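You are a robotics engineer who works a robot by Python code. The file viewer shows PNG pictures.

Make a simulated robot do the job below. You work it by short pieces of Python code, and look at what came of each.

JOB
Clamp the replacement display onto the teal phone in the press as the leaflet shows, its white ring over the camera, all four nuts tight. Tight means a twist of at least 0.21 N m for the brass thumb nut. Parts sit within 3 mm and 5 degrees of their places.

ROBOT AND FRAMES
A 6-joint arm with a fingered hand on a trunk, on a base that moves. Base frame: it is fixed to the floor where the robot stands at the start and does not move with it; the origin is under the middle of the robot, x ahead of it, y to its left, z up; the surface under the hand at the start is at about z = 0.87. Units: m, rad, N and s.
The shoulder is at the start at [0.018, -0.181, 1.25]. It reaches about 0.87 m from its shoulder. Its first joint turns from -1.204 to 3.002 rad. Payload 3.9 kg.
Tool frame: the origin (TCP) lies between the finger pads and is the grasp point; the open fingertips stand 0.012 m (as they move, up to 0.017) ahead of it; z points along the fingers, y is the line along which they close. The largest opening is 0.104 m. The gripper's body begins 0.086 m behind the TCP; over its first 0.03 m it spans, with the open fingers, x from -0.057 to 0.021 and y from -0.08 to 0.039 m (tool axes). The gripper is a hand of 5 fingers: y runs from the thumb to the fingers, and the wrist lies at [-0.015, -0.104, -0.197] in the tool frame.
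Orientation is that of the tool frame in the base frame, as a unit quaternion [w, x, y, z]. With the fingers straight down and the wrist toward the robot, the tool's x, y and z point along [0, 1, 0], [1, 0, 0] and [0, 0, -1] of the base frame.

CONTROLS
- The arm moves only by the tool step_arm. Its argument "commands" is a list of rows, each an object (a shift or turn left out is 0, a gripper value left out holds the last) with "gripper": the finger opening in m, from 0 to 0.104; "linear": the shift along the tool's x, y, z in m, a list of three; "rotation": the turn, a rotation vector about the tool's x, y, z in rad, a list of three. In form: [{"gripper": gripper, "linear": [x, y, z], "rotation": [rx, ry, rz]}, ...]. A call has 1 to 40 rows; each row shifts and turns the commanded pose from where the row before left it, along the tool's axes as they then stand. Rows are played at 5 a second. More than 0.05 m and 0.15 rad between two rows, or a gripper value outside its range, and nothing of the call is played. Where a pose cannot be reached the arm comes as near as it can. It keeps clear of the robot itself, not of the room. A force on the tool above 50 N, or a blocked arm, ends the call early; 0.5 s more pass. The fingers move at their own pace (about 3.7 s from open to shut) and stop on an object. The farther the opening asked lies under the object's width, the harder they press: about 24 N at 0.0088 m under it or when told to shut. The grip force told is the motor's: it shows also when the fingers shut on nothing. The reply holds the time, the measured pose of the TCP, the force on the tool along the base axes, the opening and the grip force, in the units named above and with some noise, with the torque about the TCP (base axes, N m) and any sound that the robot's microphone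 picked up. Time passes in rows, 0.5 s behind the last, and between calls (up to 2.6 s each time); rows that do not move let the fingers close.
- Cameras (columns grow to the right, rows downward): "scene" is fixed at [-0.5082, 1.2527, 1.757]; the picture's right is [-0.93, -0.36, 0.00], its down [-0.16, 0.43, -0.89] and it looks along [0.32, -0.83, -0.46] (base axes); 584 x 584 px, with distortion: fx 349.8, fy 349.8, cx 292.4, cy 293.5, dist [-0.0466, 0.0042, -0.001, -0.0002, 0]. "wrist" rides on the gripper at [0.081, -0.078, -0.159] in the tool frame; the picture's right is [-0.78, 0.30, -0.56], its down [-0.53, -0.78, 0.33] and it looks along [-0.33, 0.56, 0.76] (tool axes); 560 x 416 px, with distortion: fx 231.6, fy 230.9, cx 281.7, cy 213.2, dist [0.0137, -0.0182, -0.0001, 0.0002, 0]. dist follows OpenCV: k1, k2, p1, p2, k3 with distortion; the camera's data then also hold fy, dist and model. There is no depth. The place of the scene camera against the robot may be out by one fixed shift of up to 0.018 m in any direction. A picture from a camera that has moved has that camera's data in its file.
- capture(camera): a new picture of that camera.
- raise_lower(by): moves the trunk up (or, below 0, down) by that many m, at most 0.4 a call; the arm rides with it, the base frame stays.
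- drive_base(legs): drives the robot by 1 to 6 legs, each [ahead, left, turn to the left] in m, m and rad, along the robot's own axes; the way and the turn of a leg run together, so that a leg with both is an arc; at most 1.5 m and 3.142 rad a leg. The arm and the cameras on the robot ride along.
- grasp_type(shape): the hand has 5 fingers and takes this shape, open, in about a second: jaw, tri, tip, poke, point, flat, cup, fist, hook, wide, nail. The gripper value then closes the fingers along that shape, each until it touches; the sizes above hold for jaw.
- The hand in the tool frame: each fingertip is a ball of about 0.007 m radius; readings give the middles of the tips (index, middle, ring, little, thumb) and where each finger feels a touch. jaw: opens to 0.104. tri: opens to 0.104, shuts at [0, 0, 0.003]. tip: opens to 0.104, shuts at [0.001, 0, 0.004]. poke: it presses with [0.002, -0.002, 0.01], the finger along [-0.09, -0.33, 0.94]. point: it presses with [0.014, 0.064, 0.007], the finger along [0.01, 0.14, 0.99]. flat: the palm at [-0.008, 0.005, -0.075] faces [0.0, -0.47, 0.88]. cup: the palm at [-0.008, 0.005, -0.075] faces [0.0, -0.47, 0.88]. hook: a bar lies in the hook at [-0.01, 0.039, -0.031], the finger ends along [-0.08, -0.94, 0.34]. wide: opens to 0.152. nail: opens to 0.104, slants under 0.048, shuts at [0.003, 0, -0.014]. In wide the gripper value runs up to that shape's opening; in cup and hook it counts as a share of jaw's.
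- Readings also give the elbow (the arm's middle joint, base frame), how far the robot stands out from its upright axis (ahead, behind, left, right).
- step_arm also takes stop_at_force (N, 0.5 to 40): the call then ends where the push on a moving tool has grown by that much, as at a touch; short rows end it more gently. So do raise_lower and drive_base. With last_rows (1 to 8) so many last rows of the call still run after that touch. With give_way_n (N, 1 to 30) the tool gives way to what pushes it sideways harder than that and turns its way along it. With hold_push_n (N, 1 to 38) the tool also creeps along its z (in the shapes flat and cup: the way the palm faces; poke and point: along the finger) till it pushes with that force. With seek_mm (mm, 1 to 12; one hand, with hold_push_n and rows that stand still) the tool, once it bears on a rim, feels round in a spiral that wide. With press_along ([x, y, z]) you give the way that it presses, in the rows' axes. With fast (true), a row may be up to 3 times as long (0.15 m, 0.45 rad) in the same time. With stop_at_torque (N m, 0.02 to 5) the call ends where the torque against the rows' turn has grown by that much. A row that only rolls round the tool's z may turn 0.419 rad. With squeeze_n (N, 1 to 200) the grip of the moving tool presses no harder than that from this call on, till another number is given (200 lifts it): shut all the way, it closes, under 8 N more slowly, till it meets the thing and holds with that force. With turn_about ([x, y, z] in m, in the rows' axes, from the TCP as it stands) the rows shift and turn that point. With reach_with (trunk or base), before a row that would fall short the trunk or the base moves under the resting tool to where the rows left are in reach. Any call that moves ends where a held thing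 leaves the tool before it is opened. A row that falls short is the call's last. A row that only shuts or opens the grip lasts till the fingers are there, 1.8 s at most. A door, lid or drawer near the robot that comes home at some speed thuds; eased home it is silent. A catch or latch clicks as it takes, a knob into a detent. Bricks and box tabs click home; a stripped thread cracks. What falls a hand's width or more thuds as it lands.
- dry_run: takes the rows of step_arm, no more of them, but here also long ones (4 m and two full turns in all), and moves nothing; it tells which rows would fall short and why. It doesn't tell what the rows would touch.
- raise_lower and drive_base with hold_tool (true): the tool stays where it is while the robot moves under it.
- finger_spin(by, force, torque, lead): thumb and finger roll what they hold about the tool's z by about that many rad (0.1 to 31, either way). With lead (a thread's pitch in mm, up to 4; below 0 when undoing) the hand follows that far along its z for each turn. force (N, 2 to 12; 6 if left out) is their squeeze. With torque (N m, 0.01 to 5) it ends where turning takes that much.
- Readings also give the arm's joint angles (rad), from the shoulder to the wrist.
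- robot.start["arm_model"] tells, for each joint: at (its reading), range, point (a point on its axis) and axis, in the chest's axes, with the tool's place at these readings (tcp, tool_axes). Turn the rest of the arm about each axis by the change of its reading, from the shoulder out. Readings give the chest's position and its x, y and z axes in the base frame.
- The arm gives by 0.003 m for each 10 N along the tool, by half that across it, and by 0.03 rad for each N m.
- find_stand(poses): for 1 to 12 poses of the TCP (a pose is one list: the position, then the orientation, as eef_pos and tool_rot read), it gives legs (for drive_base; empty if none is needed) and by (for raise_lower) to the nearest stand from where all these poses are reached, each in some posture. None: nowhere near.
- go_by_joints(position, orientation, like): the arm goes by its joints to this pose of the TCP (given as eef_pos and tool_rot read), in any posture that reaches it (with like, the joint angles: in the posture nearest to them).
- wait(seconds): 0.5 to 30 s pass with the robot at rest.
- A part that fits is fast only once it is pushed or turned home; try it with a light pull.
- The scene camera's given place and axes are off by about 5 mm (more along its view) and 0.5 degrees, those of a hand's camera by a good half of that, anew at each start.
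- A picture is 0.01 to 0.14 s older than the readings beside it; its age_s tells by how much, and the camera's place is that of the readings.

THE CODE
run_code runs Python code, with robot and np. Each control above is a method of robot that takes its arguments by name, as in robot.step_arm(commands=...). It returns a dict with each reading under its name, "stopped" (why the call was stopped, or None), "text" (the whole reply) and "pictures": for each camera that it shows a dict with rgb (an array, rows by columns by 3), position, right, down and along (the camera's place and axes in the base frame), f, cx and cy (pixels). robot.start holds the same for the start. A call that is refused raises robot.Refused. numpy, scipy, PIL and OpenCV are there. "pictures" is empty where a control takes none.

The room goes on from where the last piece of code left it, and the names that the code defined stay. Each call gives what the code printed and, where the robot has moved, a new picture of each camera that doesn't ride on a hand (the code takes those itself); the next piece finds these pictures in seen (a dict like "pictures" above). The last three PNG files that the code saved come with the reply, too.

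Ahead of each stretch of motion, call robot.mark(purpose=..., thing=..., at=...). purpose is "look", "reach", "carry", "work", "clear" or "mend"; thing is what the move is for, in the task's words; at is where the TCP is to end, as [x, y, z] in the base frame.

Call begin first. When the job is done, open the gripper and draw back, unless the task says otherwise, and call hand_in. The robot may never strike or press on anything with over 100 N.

Request:
begin()

```text
The code runs in /workdir/runs/start0.
time_s: 0.0
eef_pos: [0.6064, -0.0761, 1.2856]
tool_rot: [0.001, 0.707, 0.707, 0.001]
wrist_force: [0.5, -0.6, 0.8]
ft_torque: [0.0, -0.03, 0.02]
gripper_width: 0.1038
gripper_force: 0.2
shape: jaw
fingertips: [[0.006, 0.0574, 0.0031], [-0.0104, 0.0583, 0.0043], [-0.0277, 0.0586, 0.0007], [-0.0426, 0.0571, -0.0184], [0.0004, -0.0588, 0.0017]]
joint angles: [1.429, -0.342, 0.0, 1.248, -0.276, -2.014, 0.119]
elbow: [0.3305, -0.0689, 1.2279]
trunk travel left (down, up): [-0.354, 0.103]
robot x, y, heading: [-0.0007, -0.0001, -0.002]
stands out: [0.683, 0.284, 0.284, 0.284]
chest position: [-0.0193, -0.0012, 1.2498]
chest axes: [[0.9995, 0.0, -0.0315], [0.0, 1.0, 0.0011], [0.0315, -0.0011, 0.9995]]
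at 0 s; pictures: scene
```

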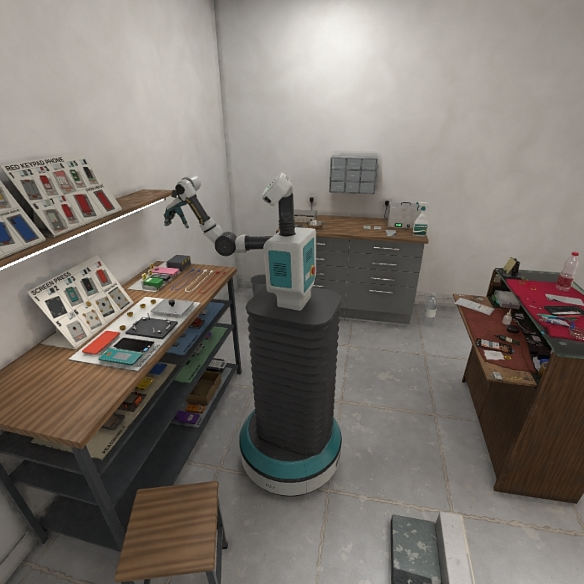

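```python
from PIL import Image
import cv2
print(robot.start.keys())
print(robot.start['arm_model'])
def save(p,name,scale=1,crop=None):
    a=p['rgb'] if isinstance(p,dict) else p
    if crop: a=a[crop[1]:crop[3],crop[0]:crop[2]]
    im=Image.fromarray(np.asarray(a).astype(np.uint8))
    im=im.resize((int(im.width*scale),int(im.height*scale)),Image.LANCZOS)
    im.save(name)
r=robot.capture(camera='wrist'); w=r['pictures']['wrist']
print({k:v for k,v in w.items() if k!='rgb'})
print({k:v for k,v in r.items() if k not in('pictures','text')})
save(w,'w.png',2)
s=robot.capture(camera='scene')['pictures']['scene']
print({k:v for k,v in s.items() if k!='rgb'})
save(s,'s.png',5,(10,230,240,400))
```

```text
dict_keys(['stopped', 'text', 'time_s', 'eef_pos', 'tool_rot', 'wrist_force', 'ft_torque', 'gripper_width', 'gripper_force', 'shape', 'fingertips', 'joint angles', 'elbow', 'trunk travel left (down, up)', 'robot x, y, heading', 'stands out', 'chest position', 'chest axes', 'pictures', 'arm_model'])
{'at': [1.42873, -0.34261, 0.0, 1.24704, -0.27594, -2.01359, 0.11833], 'range': [[-1.15192, 2.96706], [-0.40143, 2.56563], [0.0, 0.0], [0.03491, 2.51327], [-2.86234, 2.86234], [-2.00713, 2.00713], [-3.00197, 3.00197]], 'point': [[0.0375, -0.1103, 0.0011], [0.0375, -0.18, 0.0012], [0.13, -0.1466, -0.0119], [0.3503, -0.0688, -0.0128], [0.417, -0.0488, 0.061], [0.511, -0.0879, 0.2505], [0.5455, -0.088, 0.2077]], 'axis': [[0.0, -1.0, 0.0011], [-0.1395, -0.0011, -0.9902], [0.0, 0.0, 0.0], [0.3327, -0.9419, -0.0459], [0.4289, 0.1078, 0.8969], [0.0913, -0.9929, 0.0757], [0.6282, -0.0015, -0.778]], 'slides': [False, False, False, False, False, False, False], 'tcp': [0.622, -0.0733, 0.0569], 'tool_axes': [[0.0006, 1.0, -0.0015], [0.9994, -0.0005, 0.0335], [0.0335, -0.0015, -0.9994]]}
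{'position': array([0.5277, 0.003 , 1.4437]), 'right': array([ 0.2962, -0.7769,  0.5556]), 'down': array([-0.7774, -0.534 , -0.3322]), 'along': array([ 0.5549, -0.3336, -0.7622]), 'f': 231.6, 'cx': 281.7, 'cy': 213.2, 'fy': 230.9, 'dist': array([ 0.0137, -0.0182, -0.0001,  0.0002,  0.    ]), 'model': 'radial', 'age_s': 0.033}
{'stopped': None, 'taken': ''}
{'position': array([-0.5082,  1.2527,  1.757 ]), 'right': array([-0.9339, -0.3576,  0.    ]), 'down': array([-0.1633,  0.4263, -0.8897]), 'along': array([ 0.3182, -0.8309, -0.4565]), 'f': 349.8, 'cx': 292.4, 'cy': 293.5, 'fy': 349.8, 'dist': array([-0.0466,  0.0042, -0.001 , -0.0002,  0.    ]), 'model': 'radial', 'age_s': 0.036}
at 0 s; pictures: w.png, s.png
```

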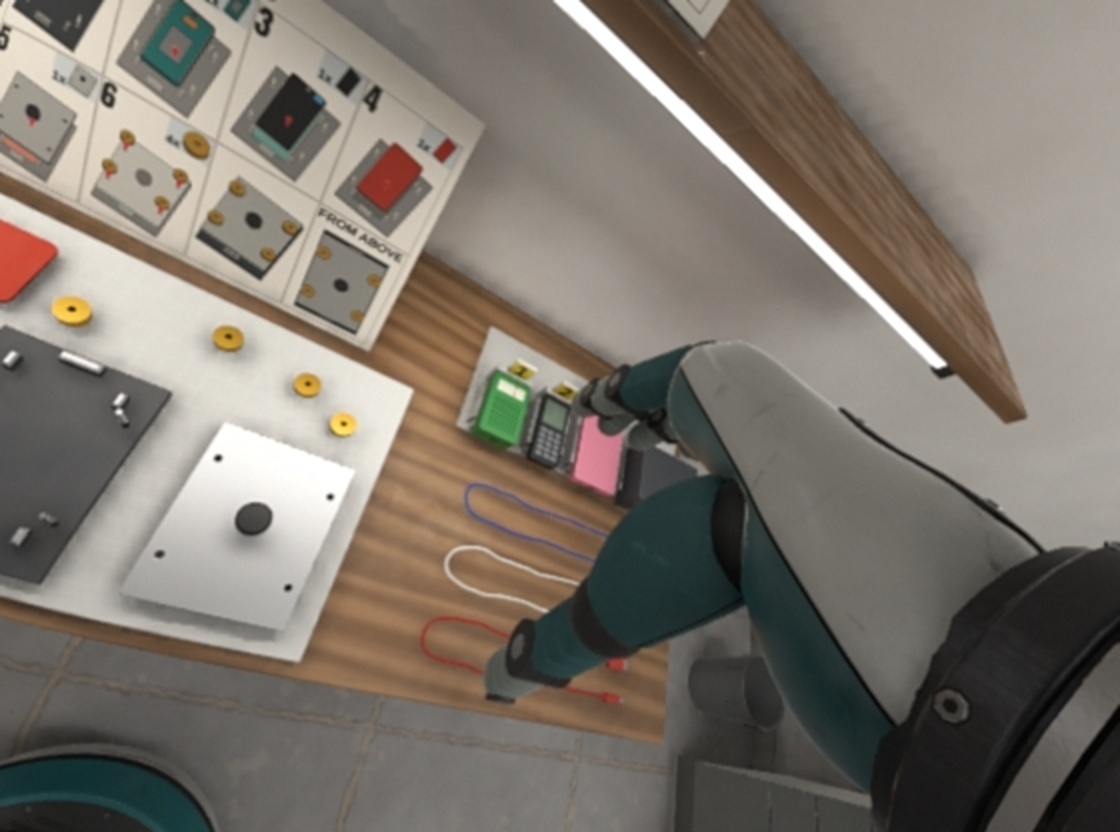

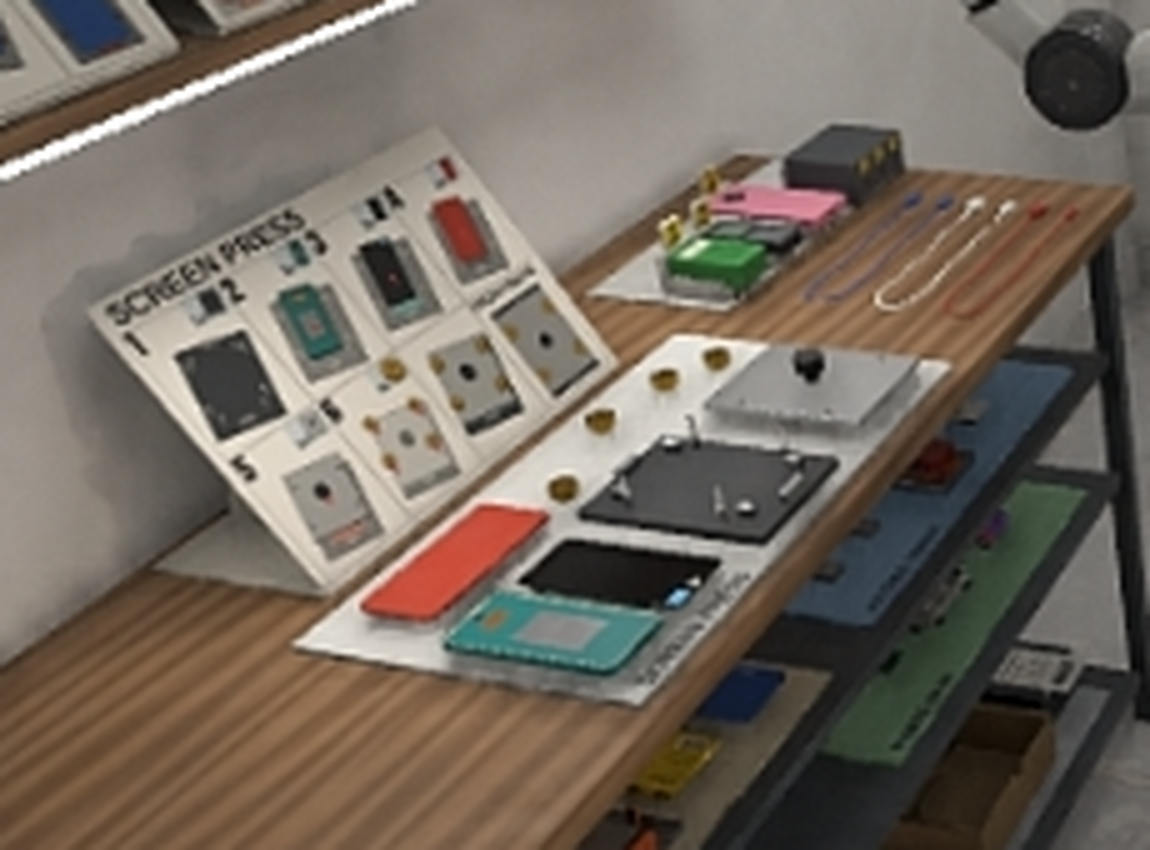

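```python
from scipy.spatial.transform import Rotation as Rot
np.set_printoptions(precision=4,suppress=True,linewidth=150)
def Kof(p): return np.array([[p['f'],0,p['cx']],[0,p['fy'],p['cy']],[0,0,1.]])
def Rof(p): return np.array([p['right'],p['down'],p['along']])
def proj(p,P):
    P=np.atleast_2d(np.array(P,float))
    c=(P-p['position'])@Rof(p).T
    x=c[:,0]/c[:,2];y=c[:,1]/c[:,2]
    k1,k2,p1,p2,k3=p['dist'];r2=x*x+y*y
    f=1+k1*r2+k2*r2*r2+k3*r2**3
    xd=x*f+2*p1*x*y+p2*(r2+2*x*x);yd=y*f+p1*(r2+2*y*y)+2*p2*x*y
    o=np.stack([p['f']*xd+p['cx'],p['fy']*yd+p['cy']],1)
    o[(c[:,2]<=0.01)|(r2>3.2)]=-1e4
    return o
def ray(p,uv):
    n=cv2.undistortPointsIter(np.array([[uv]],float),Kof(p),np.array(p['dist'],float),None,None,(3,50,1e-9))[0,0]
    d=Rof(p).T@np.array([n[0],n[1],1]);return d/np.linalg.norm(d)
def onz(p,uv,z):
    d=ray(p,uv);return p['position']+d*(z-p['position'][2])/d[2]
def tri(obs):
    A=np.zeros((3,3));b=np.zeros(3)
    for p,uv in obs:
        d=ray(p,uv);M=np.eye(3)-np.outer(d,d);A+=M;b+=M@p['position']
    X=np.linalg.solve(A,b)
    return X,[np.round(proj(p,X)[0]-uv,1) for p,uv in obs]
def ortho(p,z,xr,yr,res=0.0005,grid=0.02,name=None):
    # picture up = +x, picture left = +y
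    xs=np.arange(xr[1],xr[0],-res);ys=np.arange(yr[1],yr[0],-res)
    X,Y=np.meshgrid(xs,ys,indexing='ij')
    uv=proj(p,np.stack([X.ravel(),Y.ravel(),np.full(X.size,z)],1)).reshape(*X.shape,2).astype(np.float32)
    im=cv2.remap(np.asarray(p['rgb']).astype(np.uint8),uv[...,0],uv[...,1],cv2.INTER_CUBIC)
    im=np.ascontiguousarray(im)
    if grid:
        for x in np.arange(np.ceil(xr[0]/grid)*grid,xr[1],grid):
            r=int(round((xr[1]-x)/res));cv2.line(im,(0,r),(10,r),(0,255,0),1);cv2.putText(im,'%.3f'%x,(12,r+4),0,0.35,(0,200,0),1)
            for y in np.arange(np.ceil(yr[0]/grid)*grid,yr[1],grid):
                cv2.circle(im,(int(round((yr[1]-y)/res)),r),1,(0,255,0),-1)
        for i,y in enumerate(np.arange(np.ceil(yr[0]/grid)*grid,yr[1],grid)):
            c=int(round((yr[1]-y)/res));cv2.line(im,(c,0),(c,10),(0,255,0),1);cv2.putText(im,'%.2f'%y,(c-14,22+12*(i%2)),0,0.35,(0,200,0),1)
    if name: Image.fromarray(im).save(name)
    return im
w0=w;s0=s
for nm,a,b in [('n1',(72,311),(563,488)),('n2',(228,338),(600,420)),('n3',(307,385),(664,379)),('n4',(343,424),(716,357)),('knob',(253,519),(808,357)),('matc',(412,391),(677,336)),('matc2',(300,660),(950,364))]:
    print(nm,tri([(w0,(a[0]/2-.25,a[1]/2-.25)),(s0,(b[0]/5+10-.4,b[1]/5+230-.4))]))
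ortho(s0,0.875,(0.3,0.9),(-0.2,0.7),0.001,0.05,'o1.png')
ortho(w0,0.875,(0.3,0.9),(-0.2,0.7),0.001,0.05,'o2.png')
save(w0,'l.png',4.5,(0,0,260,190))
```

```text
n1 (array([0.7118, 0.2754, 0.8913]), [array([0. , 2.4]), array([-1. , -0.3])])
n2 (array([0.7696, 0.1668, 0.892 ]), [array([-0. ,  1.8]), array([-0.8, -0.3])])
n3 (array([0.7692, 0.0777, 0.8918]), [array([0. , 1.6]), array([-0.8, -0.2])])
n4 (array([0.7494, 0.0222, 0.893 ]), [array([0.1, 1.6]), array([-0.8, -0.1])])
knob (array([0.6125, 0.0361, 0.9259]), [array([0.1, 1.5]), array([-0.6, -0. ])])
matc (array([ 0.8433, -0.0218,  0.8787]), [array([-0. ,  1.2]), array([-0.6, -0.2])])
matc2 (array([ 0.5231, -0.0715,  0.8799]), [array([0.3, 1.4]), array([-0.5,  0.1])])
at 0 s; pictures: o1.png, o2.png, l.png
```

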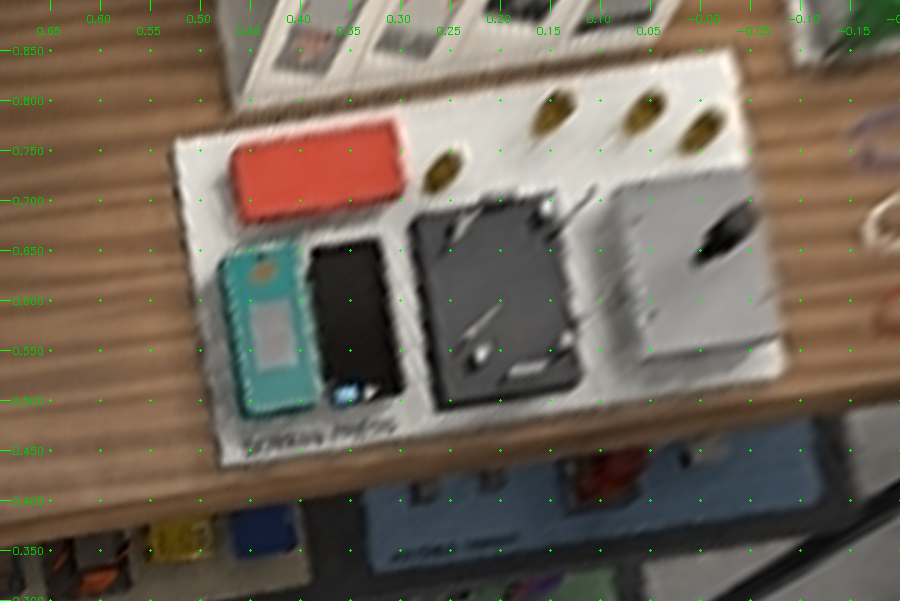

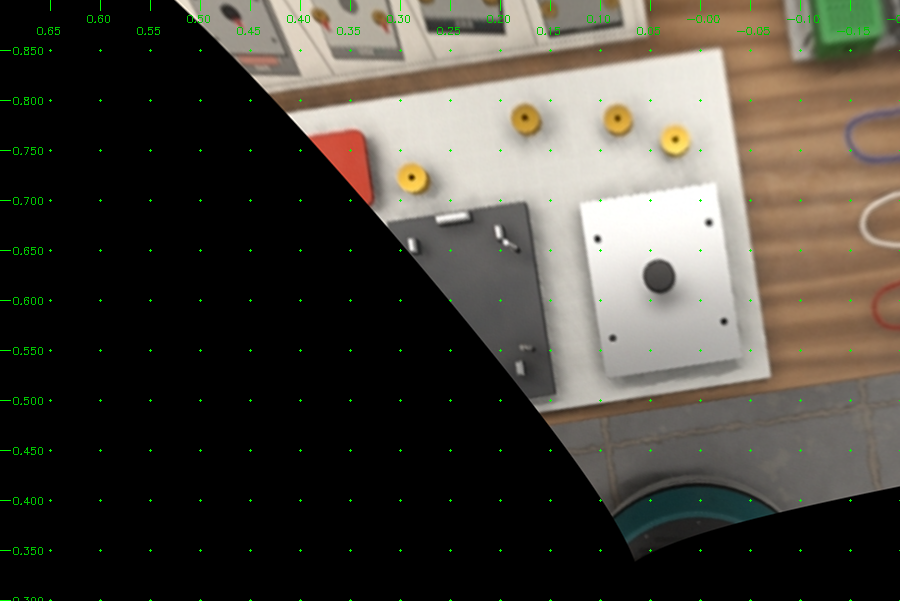

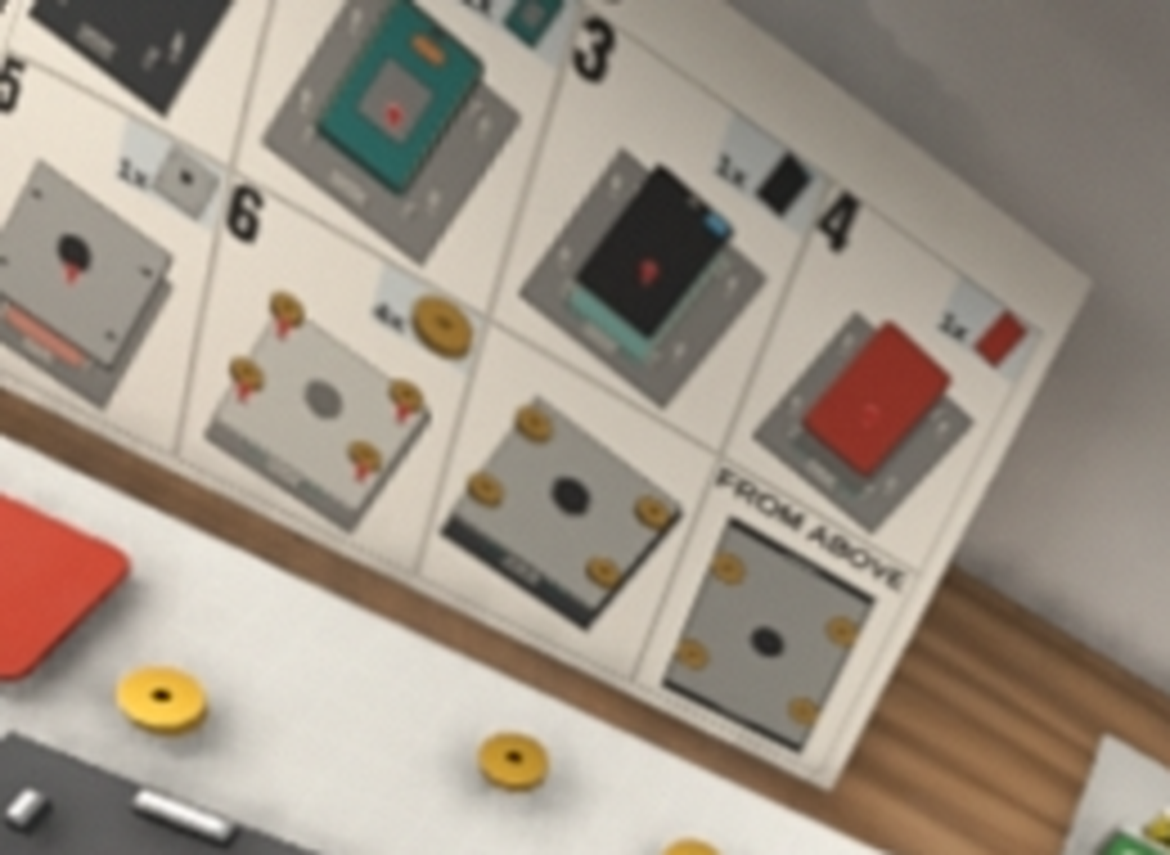

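```python
from scipy.optimize import least_squares
AM=robot.start['arm_model']
q_at=np.array(AM['at']);RNG=np.array(AM['range']);PT=np.array(AM['point']);AX=np.array(AM['axis'])
TA=np.array(AM['tool_axes']).T
IDX=[0,1,3,4,5,6]
def rod(a,t):
    a=a/np.linalg.norm(a);K=np.array([[0,-a[2],a[1]],[a[2],0,-a[0]],[-a[1],a[0],0]])
    return np.eye(3)+np.sin(t)*K+(1-np.cos(t))*K@K
def fk(q,pts=False):
    R=np.eye(3);t=np.zeros(3);L=[]
    for i in IDX:
        L.append(R@PT[i]+t)
        Ri=rod(AX[i],q[i]-q_at[i]);ti=PT[i]-Ri@PT[i]
        t=R@ti+t;R=R@Ri
    if pts: return np.array(L)
    return R@np.array(AM['tcp'])+t,R@TA
def Ryaw(psi_deg):
    a=np.radians(psi_deg);y=np.array([np.cos(a),np.sin(a),0]);z=np.array([0,0,-1.]);return np.stack([np.cross(y,z),y,z],1)
def q2R(q): return Rot.from_quat([q[1],q[2],q[3],q[0]]).as_matrix()
def R2q(R):
    q=Rot.from_matrix(R).as_quat();return [q[3],q[0],q[1],q[2]]
def ik(P,R,cp,cR,q0):
    Pc=cR.T@(np.array(P)-cp);Rc=cR.T@R
    def f(x):
        q=np.zeros(7);q[IDX]=x;p,r=fk(q)
        return np.r_[p-Pc,0.2*Rot.from_matrix(Rc.T@r).as_rotvec()]
    x0=np.clip(np.array(q0)[IDX],RNG[IDX,0]+1e-4,RNG[IDX,1]-1e-4)
    o=least_squares(f,x0,bounds=(RNG[IDX,0],RNG[IDX,1]),max_nfev=40)
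    q=np.zeros(7);q[IDX]=o.x
    return q,np.linalg.norm(o.fun)
cp0=np.array(robot.start['chest position']);cR0=np.array(robot.start['chest axes']).T
q0=np.array(robot.start['joint angles'])
p,R=fk(q0);print(cR0@p+cp0,cR0@R)
print(fk(q0,True)@cR0.T+cp0)
import time;t=time.time()
for dz in (0,0.08):
  for P in ([0.5,-0.2,0.9],[0.5,0.0,0.9],[0.4,-0.1,0.9],[0.6,-0.1,0.9],[0.5,-0.35,0.9]):
    cp=cp0+[0,0,dz]
    qq,e=ik(P,Ryaw(0),cp,cR0,[0.8,0,0,1.0,0,-1,0]);out=[]
    for sg in (-1,1):
        q=qq;last=None
        for a in range(0,181,15):
            q,e=ik(P,Ryaw(sg*a),cp,cR0,q)
            if e>1e-3:break
            last=sg*a
            if a==90: out.append(np.round(q[IDX],2))
        out.append(last)
    print(dz,P,np.round(qq[IDX],2),out)
print(time.time()-t)
for z in (0.45,0.6):print([onz(s0,uv,z) for uv in [(137,489),(217,482),(217,571),(116,579)]])
print([onz(s0,uv,0) for uv in [(226,547),(240,373),(47,538)]])
```

```text
[ 0.6041 -0.0749  1.2874] [[ 0.0018  1.      0.0028]
 [ 1.     -0.0018  0.0001]
 [ 0.0001  0.0028 -1.    ]]
[[ 0.0182 -0.1115  1.2496]
 [ 0.0182 -0.1812  1.2496]
 [ 0.3305 -0.0702  1.226 ]
 [ 0.3994 -0.0503  1.2977]
 [ 0.4991 -0.0897  1.4843]
 [ 0.5323 -0.0898  1.4404]]
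0 [0.5, -0.2, 0.9] [ 0.31 -0.11  1.94 -0.1  -1.57 -0.04] [array([ 0.55, -0.32,  1.37, -0.98, -1.87,  1.42]), -105, array([ 0.61,  0.21,  1.55,  0.94, -2.01, -1.21]), 90]
0 [0.5, 0.0, 0.9] [ 0.42 -0.4   1.7  -0.14 -1.55 -0.03] [None, None]
0 [0.4, -0.1, 0.9] [ 0.09 -0.4   2.21 -0.2  -1.65 -0.21] [None, None]
0 [0.6, -0.1, 0.9] [ 0.57 -0.33  1.44 -0.33 -1.35  0.04] [-15, array([ 0.97, -0.05,  0.9 ,  0.63, -1.77, -1.38]), 105]
0 [0.5, -0.35, 0.9] [ 0.25  0.48  1.89  0.44 -1.43  0.15] [array([ 0.54,  0.04,  1.43, -0.64, -1.87,  1.33]), -105, array([ 0.71,  0.51,  1.24,  1.12, -1.98, -1.46]), 90]
0.08 [0.5, -0.2, 0.9] [ 0.2  -0.09  1.79 -0.09 -1.31 -0.02] [array([ 0.48, -0.29,  1.22, -0.92, -1.72,  1.59]), -120, array([ 0.56,  0.18,  1.37,  0.84, -1.85, -1.4 ]), 105]
0.08 [0.5, 0.0, 0.9] [ 0.31 -0.4   1.55 -0.18 -1.27 -0.04] [None, None]
0.08 [0.4, -0.1, 0.9] [-0.05 -0.4   2.05 -0.21 -1.33 -0.2 ] [None, None]
0.08 [0.6, -0.1, 0.9] [ 0.51 -0.29  1.28 -0.32 -1.13  0.09] [-75, array([ 1.04, -0.04,  0.51,  0.62, -1.51, -1.57]), 90]
0.08 [0.5, -0.35, 0.9] [ 0.18  0.4   1.72  0.37 -1.22  0.06] [array([ 0.47,  0.03,  1.28, -0.62, -1.69,  1.47]), -165, array([ 0.7 ,  0.45,  1.01,  1.  , -1.84, -1.67]), 120]
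0.9058651924133301
[array([0.3703, 0.6802, 0.45  ]), array([0.0915, 0.5348, 0.45  ]), array([-0.0765,  0.811 ,  0.45  ]), array([0.2124, 0.9544, 0.45  ])]
[array([0.2694, 0.7459, 0.6   ]), array([0.0226, 0.6172, 0.6   ]), array([-0.126 ,  0.8617,  0.6   ]), array([0.1297, 0.9886, 0.6   ])]
[array([ 0.0856,  0.5576, -0.    ]), array([ 0.6143, -0.5583,  0.    ]), array([0.8934, 0.8493, 0.    ])]
at 0 s; pictures: none, as the robot has not moved
```

```python
print('shelf',tri([(w0,(512,209)),(s0,(173,194))]))
def Rz(a): return rod(np.array([0,0,1.]),a)
def chest_for(x,y,h,dz):
    R=Rz(h);return R@cp0+[x,y,dz],R@cR0
need=[([.56,.45,.885],99),([.56,.45,1.0],99),([.59,.225,.885],99),([.59,.225,.98],99),([.57,.36,.885],99),([.59,.225,.885],-81),([.59,.225,.98],-81),
      ([.72,.40,.885],9),([.61,.04,.91],9),([.59,.225,.97],9),([.77,.17,.88],9),([.75,.02,.88],9),([.71,.28,.88],9)]
def margin(q): return np.min(np.minimum(q[IDX]-RNG[IDX,0],RNG[IDX,1]-q[IDX]))
res=[];t=time.time()
for x,y in [(0.0,0.0),(0.0,0.1),(0.0,0.18),(0.06,0.08),(0.06,0.16),(0.1,0.1),(-0.06,0.16)]:
  for h in (40,50,60,70):
    cp,cR=chest_for(x,y,np.radians(h),0.09)
    ms=[]
    for P,a in need:
        rel=np.radians(a-h)
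        q,e=ik(P,Ryaw(a),cp,cR,[0.5,0.4,0,1.3,np.clip(rel,-1,1)*0.7,-1.6,-np.clip(rel,-2,2)*0.9])
        ms.append(margin(q) if e<1e-3 else -e*10)
    res.append((min(ms),x,y,h,np.round(ms,2)))
res.sort(key=lambda r:-r[0])
for r_ in res[:12]:print(r_)
print(time.time()-t)
```

```text
shelf (array([ 0.645 , -0.1438,  1.4174]), [array([ 0.6, -2.8]), array([0.3, 0.1])])
(np.float64(-0.2265203571069434), -0.06, 0.16, 50, array([ 0.65,  0.46,  0.66,  0.58,  0.63,  0.18, -0.17, -0.23, -0.08,  0.57,  0.29,  0.82,  0.74]))
(np.float64(-0.22979385315603157), 0.0, 0.18, 40, array([ 0.43,  0.35,  0.54,  0.42,  0.52,  0.12, -0.23,  0.19,  0.64,  0.49,  0.82,  1.11,  0.6 ]))
(np.float64(-0.2604043628977696), 0.06, 0.08, 40, array([ 0.22,  0.2 ,  0.48,  0.29,  0.35,  0.1 , -0.26, -0.11,  0.5 ,  0.22,  0.61,  0.95,  0.37]))
(np.float64(-0.3180297115890027), 0.1, 0.1, 40, array([ 0.17,  0.14,  0.47,  0.29,  0.32,  0.03, -0.32,  0.22,  0.38,  0.15,  0.62,  0.89,  0.34]))
(np.float64(-0.34429316541679383), 0.06, 0.16, 40, array([ 0.32,  0.29,  0.55,  0.44,  0.48,  0.04, -0.34,  0.33,  0.46,  0.44,  0.78,  1.04,  0.5 ]))
(np.float64(-0.3473935314305193), 0.0, 0.1, 40, array([-0.03,  0.32,  0.52,  0.33,  0.46,  0.21, -0.08, -0.35,  0.67,  0.41,  0.61,  0.97,  0.47]))
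(np.float64(-0.373871208327241), 0.0, 0.1, 50, array([ 0.51,  0.46,  0.67,  0.56,  0.62,  0.08, -0.37, -0.11,  0.57,  0.46,  0.89,  1.14,  0.66]))
(np.float64(-0.38222454679107654), 0.0, 0.0, 60, array([-0.06,  0.59,  0.75,  0.64,  0.71,  0.14, -0.28, -0.38,  0.57,  0.44,  0.82,  1.1 ,  0.7 ]))
(np.float64(-0.46148465689241613), -0.06, 0.16, 40, array([-0.12,  0.47,  0.53,  0.36,  0.61,  0.34,  0.06, -0.46,  0.87,  0.58, -0.19,  0.51,  0.25]))
(np.float64(-0.5205910444314883), 0.0, 0.0, 70, array([ 0.76,  0.59,  0.96,  0.76,  0.81, -0.02, -0.52, -0.17, -0.38,  0.41,  1.03,  0.42,  0.91]))
(np.float64(-0.5215276795243011), 0.06, 0.08, 50, array([ 0.4 ,  0.4 ,  0.66,  0.56,  0.56, -0.04, -0.52,  0.41,  0.41,  0.41,  0.84,  0.95,  0.56]))
(np.float64(-0.5255296382441778), 0.0, 0.18, 50, array([ 0.62,  0.36,  0.82,  0.75,  0.62,  0.  , -0.53,  0.6 , -0.37,  0.48,  1.06,  0.97,  0.81]))
4.755930662155151
at 0 s; pictures: none, as the robot has not moved
```

```python
n=np.cross(ray(s0,(0,270)),ray(s0,(165,199)))
for uv in [(283,0),(470,182)]:
    d=ray(w0,uv);t_=(s0['position']-w0['position'])@n/(d@n);print('led',w0['position']+t_*d)
print('bench edge',[onz(w0,uv,0.87) for uv in [(0,310),(330,371)]],[onz(s0,uv,0.87) for uv in [(84,442),(235,267)]])
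need=[([.56,.45,.885],99),([.56,.45,1.0],99),([.59,.225,.885],99),([.59,.225,.98],99),([.57,.36,.885],-81),([.57,.36,.96],-81),
      ([.72,.40,.885],9),([.61,.04,.91],9),([.59,.225,.97],9),([.77,.17,.88],9),([.75,.02,.88],9),([.71,.28,.88],9),([.53,.27,.91],9)]
res=[];t=time.time()
for x in (-0.03,0,0.03,0.06):
 for y in (0.1,0.14,0.18):
  for h in (35,40,45,50):
    cp,cR=chest_for(x,y,np.radians(h),0.09)
    ms=[]
    for P,a in need:
        rel=np.radians(a-h)
        q,e=ik(P,Ryaw(a),cp,cR,[0.5,0.4,0,1.3,np.clip(rel,-1,1)*0.7,-1.6,-np.clip(rel,-2,2)*0.9])
        ms.append(margin(q) if e<1e-3 else -e*10)
    res.append((round(min(ms),2),x,y,h,np.round(ms,2)))
res.sort(key=lambda r:-r[0])
for r_ in res[:12]:print(r_)
print(robot.find_stand(poses=[list(P)+R2q(Ryaw(a)) for P,a in need[:12]]))
```

```text
led [0.5998 0.0118 1.4181]
led [ 0.6606 -0.1287  1.4044]
bench edge [array([0.4722, 0.1504, 0.87  ]), array([ 0.5844, -0.5616,  0.87  ])] [array([0.3507, 0.805 , 0.87  ]), array([ 0.5954, -0.5815,  0.87  ])]
(np.float64(0.04), 0, 0.18, 40, array([0.43, 0.35, 0.54, 0.42, 0.24, 0.04, 0.19, 0.64, 0.49, 0.82, 1.11, 0.6 , 0.37]))
(np.float64(0.03), 0.03, 0.18, 35, array([0.3 , 0.29, 0.47, 0.32, 0.12, 0.03, 0.32, 0.58, 0.44, 0.71, 1.04, 0.47, 0.19]))
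(np.float64(0.01), 0.06, 0.14, 35, array([0.21, 0.17, 0.44, 0.26, 0.04, 0.02, 0.24, 0.5 , 0.25, 0.63, 0.97, 0.37, 0.01]))
(np.float64(-0.01), 0.03, 0.1, 50, array([ 0.47,  0.41,  0.69,  0.61, -0.01, -0.01,  0.38,  0.36,  0.42,  0.89,  1.06,  0.63,  0.33]))
(np.float64(-0.02), 0.03, 0.14, 40, array([ 0.34,  0.33,  0.52,  0.37, -0.02,  0.04,  0.22,  0.55,  0.45,  0.74,  1.05,  0.5 ,  0.2 ]))
(np.float64(-0.03), 0.06, 0.1, 45, array([ 0.33,  0.32,  0.58,  0.44,  0.05, -0.03,  0.35,  0.44,  0.39,  0.76,  0.99,  0.5 ,  0.13]))
(np.float64(-0.04), 0, 0.14, 45, array([ 0.47,  0.4 ,  0.6 ,  0.49, -0.04,  0.06, -0.04,  0.61,  0.47,  0.85,  1.13,  0.63,  0.38]))
(np.float64(-0.04), 0.06, 0.18, 35, array([ 0.26,  0.23,  0.47,  0.33,  0.08, -0.04,  0.28,  0.49,  0.38,  0.71,  1.04,  0.44,  0.1 ]))
(np.float64(-0.06), 0.03, 0.14, 45, array([ 0.43,  0.35,  0.63,  0.54,  0.2 , -0.06,  0.43,  0.49,  0.44,  0.86,  1.12,  0.6 ,  0.3 ]))
(np.float64(-0.06), 0.03, 0.18, 40, array([ 0.4 ,  0.3 ,  0.56,  0.46,  0.17, -0.06,  0.39,  0.55,  0.46,  0.82,  1.12,  0.57,  0.29]))
(np.float64(-0.06), 0.06, 0.14, 40, array([ 0.29,  0.27,  0.52,  0.39,  0.12, -0.06,  0.31,  0.46,  0.38,  0.73,  1.04,  0.47,  0.11]))
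(np.float64(-0.07), -0.03, 0.18, 45, array([ 0.56,  0.39,  0.61,  0.53,  0.1 ,  0.06, -0.07,  0.4 ,  0.52,  0.7 ,  0.98,  0.72,  0.56]))
{'stopped': None, 'text': 'legs: None\nby: None', 'legs': None, 'by': None, 'pictures': {}}
at 0 s; pictures: scene
```

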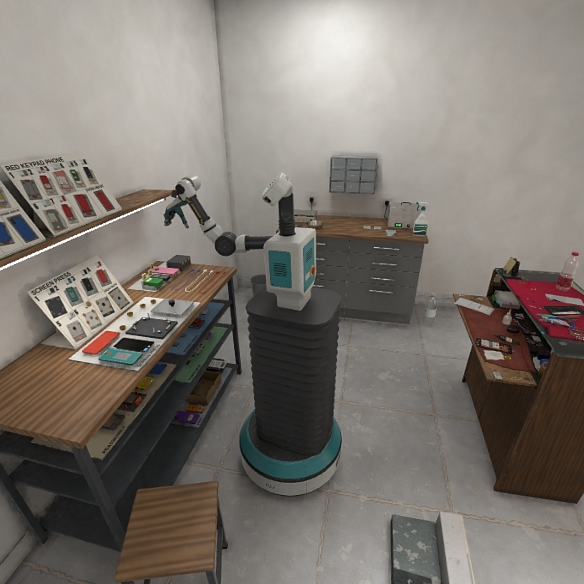

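```python
print(proj(s0,[0.927,-0.517,1.345]))
need=[([.56,.45,.885],99),([.59,.225,.885],99),([.59,.225,.98],99),([.57,.36,.885],-81),([.57,.36,.94],-81),
      ([.72,.40,.885],9),([.61,.04,.91],9),([.53,.27,.91],40)]
res=[];t=time.time()
for x in (-0.04,-0.02,0,0.02):
 for y in (0.18,0.20,0.22):
  for h in (30,34,38,42):
    cp,cR=chest_for(x,y,np.radians(h),0.10)
    ms=[]
    for P,a in need:
        rel=np.radians(a-h)
        q,e=ik(P,Ryaw(a),cp,cR,[0.5,0.4,0,1.3,np.clip(rel,-1,1)*0.7,-1.6,-np.clip(rel,-2,2)*0.9])
        ms.append(margin(q) if e<1e-3 else -e*10)
        if a==-81 and P[2]<0.9:qq=q
    res.append((round(min(ms),2),x,y,h,np.round(ms,2),np.round(qq,2)))
res.sort(key=lambda r:-r[0])
for r_ in res[:12]:print(r_)
```

```text
[[176.3637 191.3891]]
(np.float64(0.11), 0, 0.2, 38, array([0.43, 0.54, 0.41, 0.23, 0.11, 0.19, 0.69, 0.58]), array([ 0.92, -0.17,  0.  ,  0.39, -0.61, -1.71,  2.28]))
(np.float64(0.11), 0.02, 0.2, 34, array([0.33, 0.48, 0.33, 0.14, 0.11, 0.32, 0.65, 0.44]), array([ 0.9 , -0.26,  0.  ,  0.41, -0.66, -1.72,  2.29]))
(np.float64(0.09), 0, 0.18, 42, array([0.47, 0.6 , 0.49, 0.27, 0.09, 0.26, 0.65, 0.6 ]), array([ 0.93, -0.13,  0.  ,  0.38, -0.57, -1.72,  2.31]))
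(np.float64(0.09), 0.02, 0.18, 38, array([0.37, 0.53, 0.4 , 0.18, 0.09, 0.35, 0.62, 0.48]), array([ 0.91, -0.22,  0.  ,  0.39, -0.62, -1.73,  2.32]))
(np.float64(0.09), 0.02, 0.22, 30, array([0.29, 0.43, 0.27, 0.11, 0.09, 0.26, 0.69, 0.41]), array([ 0.88, -0.29,  0.  ,  0.42, -0.71, -1.7 ,  2.25]))
(np.float64(0.09), 0.02, 0.22, 34, array([0.36, 0.49, 0.36, 0.16, 0.09, 0.36, 0.66, 0.51]), array([ 0.8 , -0.24,  0.  ,  0.59, -0.69, -1.77,  2.21]))
(np.float64(0.08), -0.02, 0.22, 42, array([0.56, 0.61, 0.54, 0.25, 0.08, 0.37, 0.42, 0.59]), array([ 0.83, -0.07,  0.  ,  0.56, -0.56, -1.76,  2.21]))
(np.float64(0.08), 0, 0.22, 38, array([0.46, 0.55, 0.45, 0.24, 0.08, 0.44, 0.7 , 0.57]), array([ 0.82, -0.15,  0.  ,  0.58, -0.63, -1.77,  2.21]))
(np.float64(0.06), 0, 0.2, 42, array([0.5 , 0.62, 0.54, 0.22, 0.06, 0.48, 0.46, 0.56]), array([ 0.83, -0.11,  0.  ,  0.57, -0.58, -1.78,  2.24]))
(np.float64(0.06), 0, 0.22, 34, array([0.38, 0.48, 0.34, 0.19, 0.13, 0.06, 0.72, 0.55]), array([ 0.91, -0.21,  0.  ,  0.4 , -0.65, -1.69,  2.25]))
(np.float64(0.06), 0.02, 0.2, 38, array([0.4 , 0.55, 0.44, 0.2 , 0.06, 0.4 , 0.62, 0.54]), array([ 0.81, -0.2 ,  0.  ,  0.58, -0.65, -1.79,  2.24]))
(np.float64(0.04), 0.02, 0.18, 42, array([0.45, 0.61, 0.53, 0.2 , 0.04, 0.44, 0.53, 0.54]), array([ 0.82, -0.16,  0.  ,  0.57, -0.6 , -1.8 ,  2.27]))
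at 0 s; pictures: none, as the robot has not moved
```

```python
S={}
LOG=[]
def upd(r,show=True):
    global S
    S=r
    if show:
        R=q2R(r['tool_rot'])
        print('t',r['time_s'],'pos',np.array(r['eef_pos']),'yaw %.1f'%np.degrees(np.arctan2(R[1,1],R[0,1])),'z',R[:,2],'F',r['wrist_force'],'T',r['ft_torque'],'w',r['gripper_width'],'gf',r['gripper_force'],'stop',r['stopped'])
    return r
PICS={}
def snap(name,n=1):
    ps=[robot.capture(camera='wrist')['pictures']['wrist'] for i in range(n)]
    p=dict(ps[-1])
    if n>1: p['rgb']=np.mean([q['rgb'].astype(float) for q in ps],0).round().astype(np.uint8)
    p['tcp']=np.array(S['eef_pos']);p['R']=q2R(S['tool_rot']);p['tips']=np.array(S['fingertips'])
    PICS[name]=p;return p
robot.mark(purpose='reach',thing='teal phone',at=[0.525,0.518,1.385])
upd(robot.raise_lower(by=0.10))
r=upd(robot.drive_base(legs=[[0.068,0.197,0.663]]))
print(r['text'])
p=snap('a');save(p,'w.png',2)
for i in range(3):
    q=robot.capture(camera='wrist')['pictures']['wrist'];print(q['position'],q['along'],np.abs(q['rgb'].astype(float)-p['rgb']).mean())
```

```text
t 2.0 pos [ 0.6071 -0.0769  1.383 ] yaw -0.0 z [ 0.0014  0.0014 -1.    ] F [0.1, -0.6, -0.2] T [0.01, 0.02, -0.03] w 0.1038 gf 0.0 stop None
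t 4.0 pos [0.5207 0.5203 1.3865] yaw 38.2 z [ 0.0009 -0.0027 -1.    ] F [-1.2, 0.7, -0.1] T [-0.04, -0.06, 0.01] w 0.1038 gf 0.0 stop None
time_s: 4.0
eef_pos: [0.5207, 0.5203, 1.3865]
tool_rot: [0.001, 0.437, 0.899, -0.001]
wrist_force: [-1.2, 0.7, -0.1]
ft_torque: [-0.04, -0.06, 0.01]
gripper_width: 0.1038
gripper_force: 0.0
shape: jaw
fingertips: [[0.006, 0.0574, 0.0031], [-0.0104, 0.0583, 0.0043], [-0.0277, 0.0586, 0.0007], [-0.0426, 0.0571, -0.0184], [0.0004, -0.0588, 0.0017]]
joint angles: [1.407, -0.335, 0.0, 1.218, -0.265, -1.995, 0.124]
elbow: [0.2982, 0.3439, 1.3324]
trunk travel left (down, up): [-0.454, 0.003]
robot x, y, heading: [0.0006, 0.2096, 0.663]
stands out: [0.682, 0.303, 0.286, 0.284]
chest position: [-0.0233, 0.191, 1.3514]
chest axes: [[0.7873, 0.6166, -0.0028], [-0.6166, 0.7873, -0.0029], [0.0004, 0.004, 1.0]]
[0.4098 0.5358 1.5452] [ 0.6447  0.075  -0.7607] 8.321751945970696
[0.4098 0.5358 1.5452] [ 0.6447  0.075  -0.7607] 2.7633756868131867
[0.4098 0.5358 1.5452] [ 0.6447  0.075  -0.7607] 6.5562757554945055
at 4 s; pictures: scene, w.png
```

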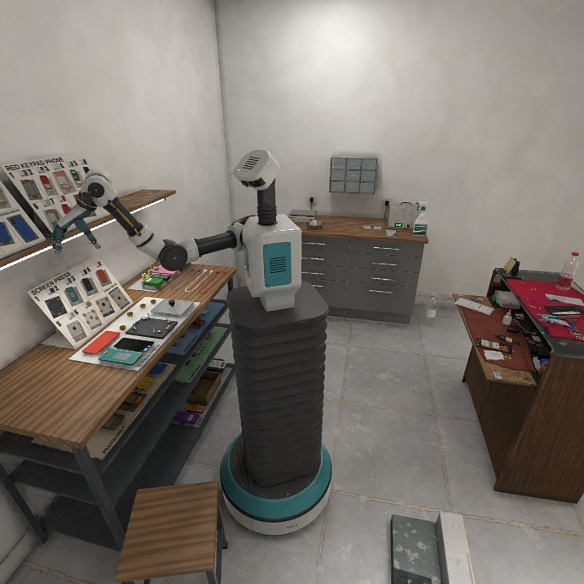

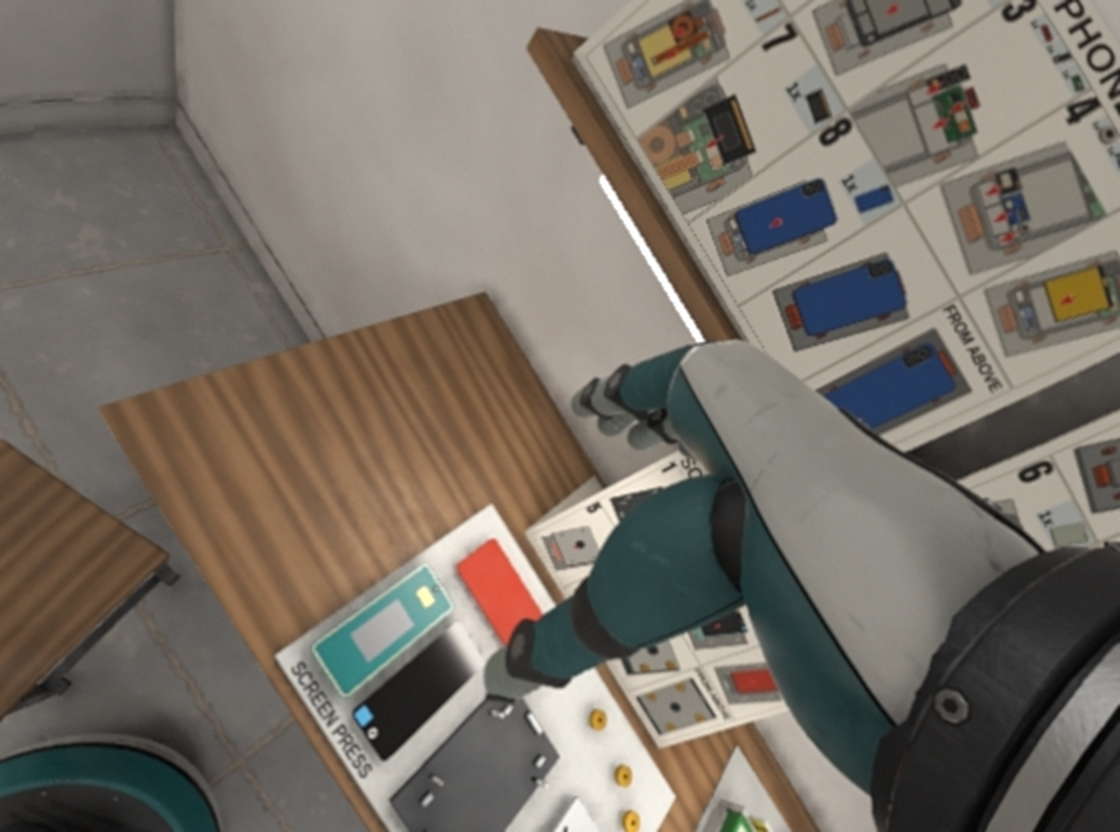

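```python
pa=PICS['a']
# nominal hand-eye from the readings
HE_t=np.array([0.081,-0.078,-0.159])
HE_R=(Rof(pa)@pa['R']+Rof(w0)@q2R(robot.start['tool_rot']))/2
U_,_,V_=np.linalg.svd(HE_R);HE_R=U_@V_
print(HE_R,pa['R'].T@(pa['position']-pa['tcp']),q2R(robot.start['tool_rot']).T@(w0['position']-np.array(robot.start['eef_pos'])))
def vcam(P,R):
    c=dict(w0);M=HE_R@R.T;c['position']=np.array(P)+R@HE_t;c['right'],c['down'],c['along']=M;return c
HANDP=(np.array([(572,400),(620,365),(720,340),(1040,548),(1120,545),(1120,832),(870,832),(740,605),(570,685),(490,700),(490,655),(580,590),(630,510),(700,475),(660,440),(630,448)])/2).astype(np.int32)
uu,vv=np.meshgrid(np.arange(560),np.arange(416))
NRM=cv2.undistortPoints(np.stack([uu,vv],-1).reshape(-1,1,2).astype(float),Kof(w0),w0['dist']).reshape(-1,2);NRM=np.c_[NRM,np.ones(len(NRM))]
def preview(P,R):
    c=vcam(P,R);d=NRM@Rof(c);t=(0.875-c['position'][2])/np.minimum(d[:,2],-1e-3);X=c['position']+d*t[:,None]
    uv=proj(s0,X+[0,-0.02,0]).reshape(416,560,2).astype(np.float32)
    im=cv2.remap(s0['rgb'],uv[...,0],uv[...,1],cv2.INTER_LINEAR);cv2.fillPoly(im,[HANDP],(0,80,80));return im
ims=[preview(P,Ryaw(a)) for P,a in [([.58,.33,1.17],55),([.58,.30,1.08],65),([.57,.38,1.02],85),([.56,.45,.96],99)]]
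save(np.vstack([np.hstack(ims[:2]),np.hstack(ims[2:])]),'pv.png')
ortho(snap('a',6),0.88,(0.42,0.86),(0.0,0.56),0.0005,0.02,'o1.png')
```

```text
[[-0.7763  0.2962 -0.5564]
 [-0.5337 -0.7785  0.3302]
 [-0.3354  0.5533  0.7625]] [ 0.0803 -0.0778 -0.1588] [ 0.0791 -0.0783 -0.1583]
at 4 s; pictures: pv.png, o1.png
```

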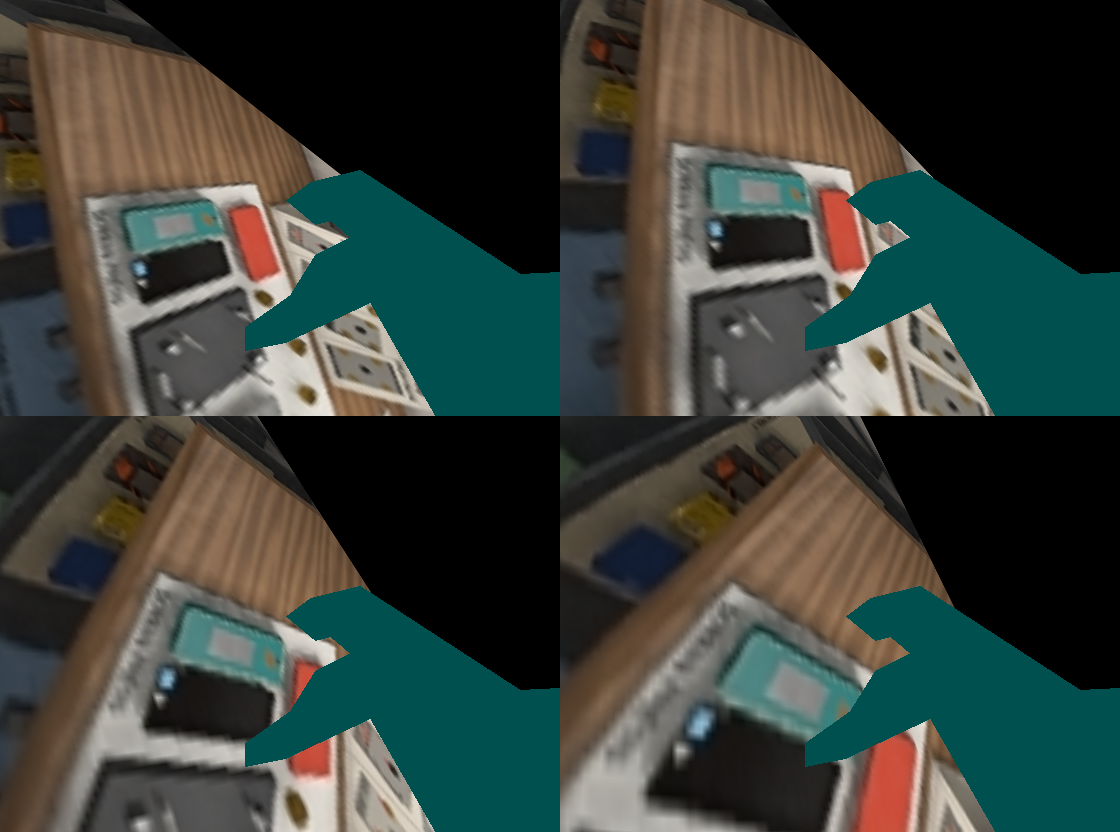

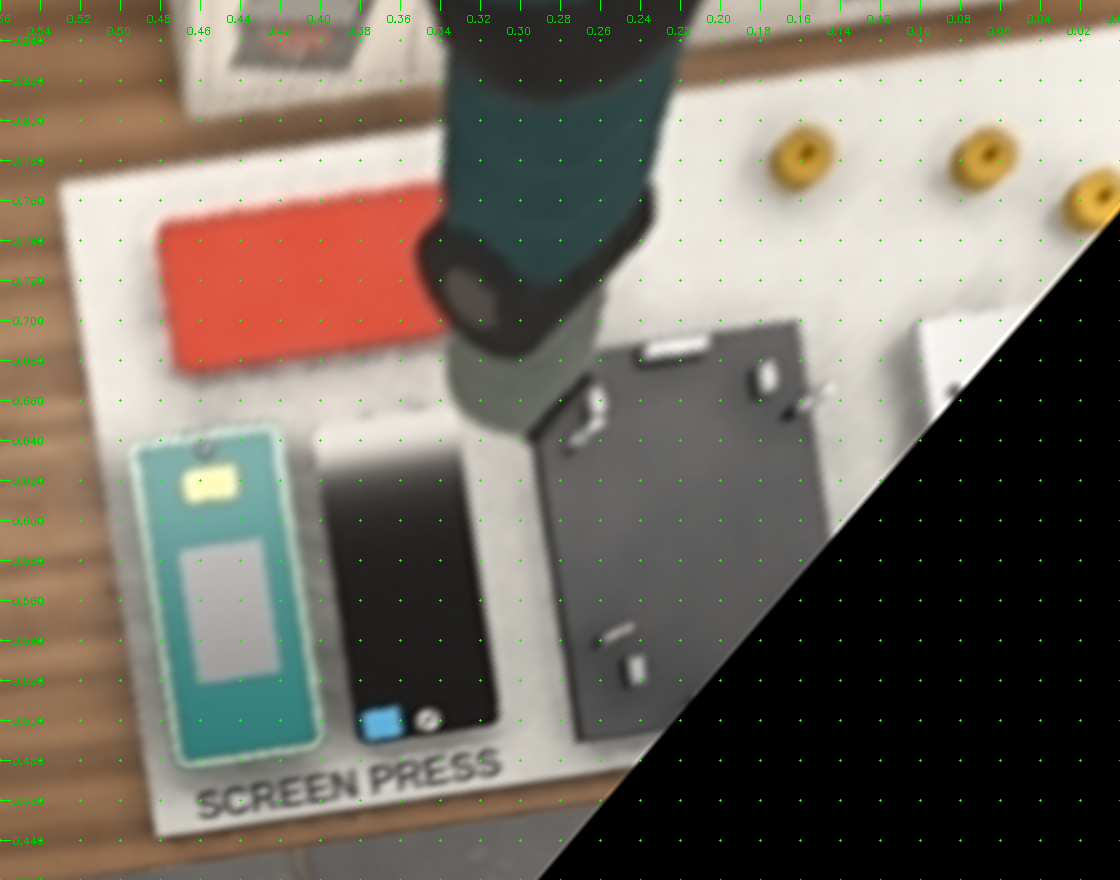

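```python
from scipy.spatial.transform import Slerp
from scipy.interpolate import PchipInterpolator
def cur(): return np.array(S['eef_pos']),q2R(S['tool_rot'])
def rows_from(poses,P0=None,R0=None,grips=None):
    if P0 is None:P0,R0=cur()
    rows=[]
    for i,(P,R) in enumerate(poses):
        row={'linear':[float(v) for v in R0.T@(np.array(P)-P0)],'rotation':[float(v) for v in Rot.from_matrix(R0.T@R).as_rotvec()]}
        if grips is not None and grips[i] is not None: row['gripper']=float(grips[i])
        rows.append(row);P0,R0=np.array(P),R
    return rows
def plan(wps,v=0.035,w=0.13,grip=None,start=None,nmin=2):
    P0,R0=start if start else cur()
    Ps=[P0]+[np.array(p,float) for p,_ in wps];Rs=[R0]+[Ryaw(r) if np.isscalar(r) else r for _,r in wps]
    d=[max(np.linalg.norm(Ps[i+1]-Ps[i])/v,Rot.from_matrix(Rs[i].T@Rs[i+1]).magnitude()/w,1e-3) for i in range(len(wps))]
    s=np.r_[0,np.cumsum(d)];fp=PchipInterpolator(s,np.array(Ps));fr=Slerp(s,Rot.from_matrix(Rs))
    n=max(nmin,int(np.ceil(s[-1]))+1)
    while True:
        vel=np.ones(n)
        if n>=3: vel[0]=vel[-1]=0.5
        ss=np.minimum(np.cumsum(vel)/vel.sum()*s[-1],s[-1])
        rows=rows_from([(fp(u),fr(u).as_matrix()) for u in ss],P0,R0,[grip]*n)
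        if max(np.linalg.norm(r['linear']) for r in rows)<0.049 and max(np.linalg.norm(r['rotation']) for r in rows)<0.149:return rows
        n+=1
def go(wps,v=0.035,w=0.13,grip=None,start=None,still=0,**kw):
    rows=plan(wps,v,w,grip,start)+[{} for _ in range(still)]
    return upd(robot.step_arm(commands=rows,**kw))
def dry(wps,**kw):
    print(robot.dry_run(commands=plan(wps,**kw))['text'])
dry([([.57,.36,1.2],52),([.605,.27,1.05],65),([.585,.38,1.0],85),([.56,.445,.96],99)])
robot.mark(purpose='reach',thing='teal phone',at=[0.56,0.445,0.96])
r=go([([.575,.36,1.2],52)]);print(r['pictures'].keys());snap('b',6)
r=go([([.61,.275,1.05],65)]);snap('c',6)
print(r['text'])
save(PICS['b'],'w1.png',2);save(PICS['c'],'w2.png',2)
```

```text
would fall short: row 2, 3, 4, 5, 6, 7 (row 2: joint 5 at its end (1 is at the shoulder); short by 0.021 m and 0.017 rad; another posture of the arm reaches the last pose; with reach_with the robot looks for a place from which the rows are in reach)
fingertips at the last pose, as now bent (base frame): [[0.546, 0.499, 0.957], [0.563, 0.503, 0.956], [0.579, 0.505, 0.96], [0.594, 0.506, 0.979], [0.57, 0.384, 0.958]]
t 5.6 pos [0.5316 0.4955 1.3595] yaw 39.8 z [ 0.0017  0.0036 -1.    ] F [-0.4, 0.4, 0.0] T [0.04, 0.02, 0.01] w 0.1038 gf 0.0 stop None
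dict_keys([])
t 6.3 pos [0.5327 0.4905 1.3532] yaw 40.3 z [ 0.0017  0.0036 -1.    ] F [-0.9, 0.1, 0.4] T [-0.02, 0.01, -0.02] w 0.1038 gf 0.1 stop None
time_s: 6.3
eef_pos: [0.5327, 0.4905, 1.3532]
tool_rot: [0.0, 0.42, 0.907, 0.002]
wrist_force: [-0.9, 0.1, 0.4]
ft_torque: [-0.02, 0.01, -0.02]
gripper_width: 0.1038
gripper_force: 0.1
shape: jaw
fingertips: [[0.006, 0.0574, 0.0031], [-0.0104, 0.0583, 0.0043], [-0.0277, 0.0586, 0.0007], [-0.0426, 0.0571, -0.0184], [0.0004, -0.0588, 0.0017]]
joint angles: [1.293, -0.297, 0.0, 1.365, -0.236, -2.012, 0.047]
elbow: [0.3059, 0.337, 1.2972]
out of reach, approached as far as the arm can: row 1 (row 1: joint 5 at its end (1 is at the shoulder); short by 0.009 m and 0.017 rad)
joints allow a turn about the tool's z of: [0.873, 0.0]
trunk travel left (down, up): [-0.454, 0.003]
robot x, y, heading: [0.0006, 0.2095, 0.663]
stands out: [0.675, 0.304, 0.286, 0.284]
chest position: [-0.0214, 0.1847, 1.3512]
chest axes: [[0.7873, 0.6166, -0.002], [-0.6166, 0.7873, 0.0014], [0.0024, 0.0001, 1.0]]
at 6 s; pictures: scene, w1.png, w2.png
```

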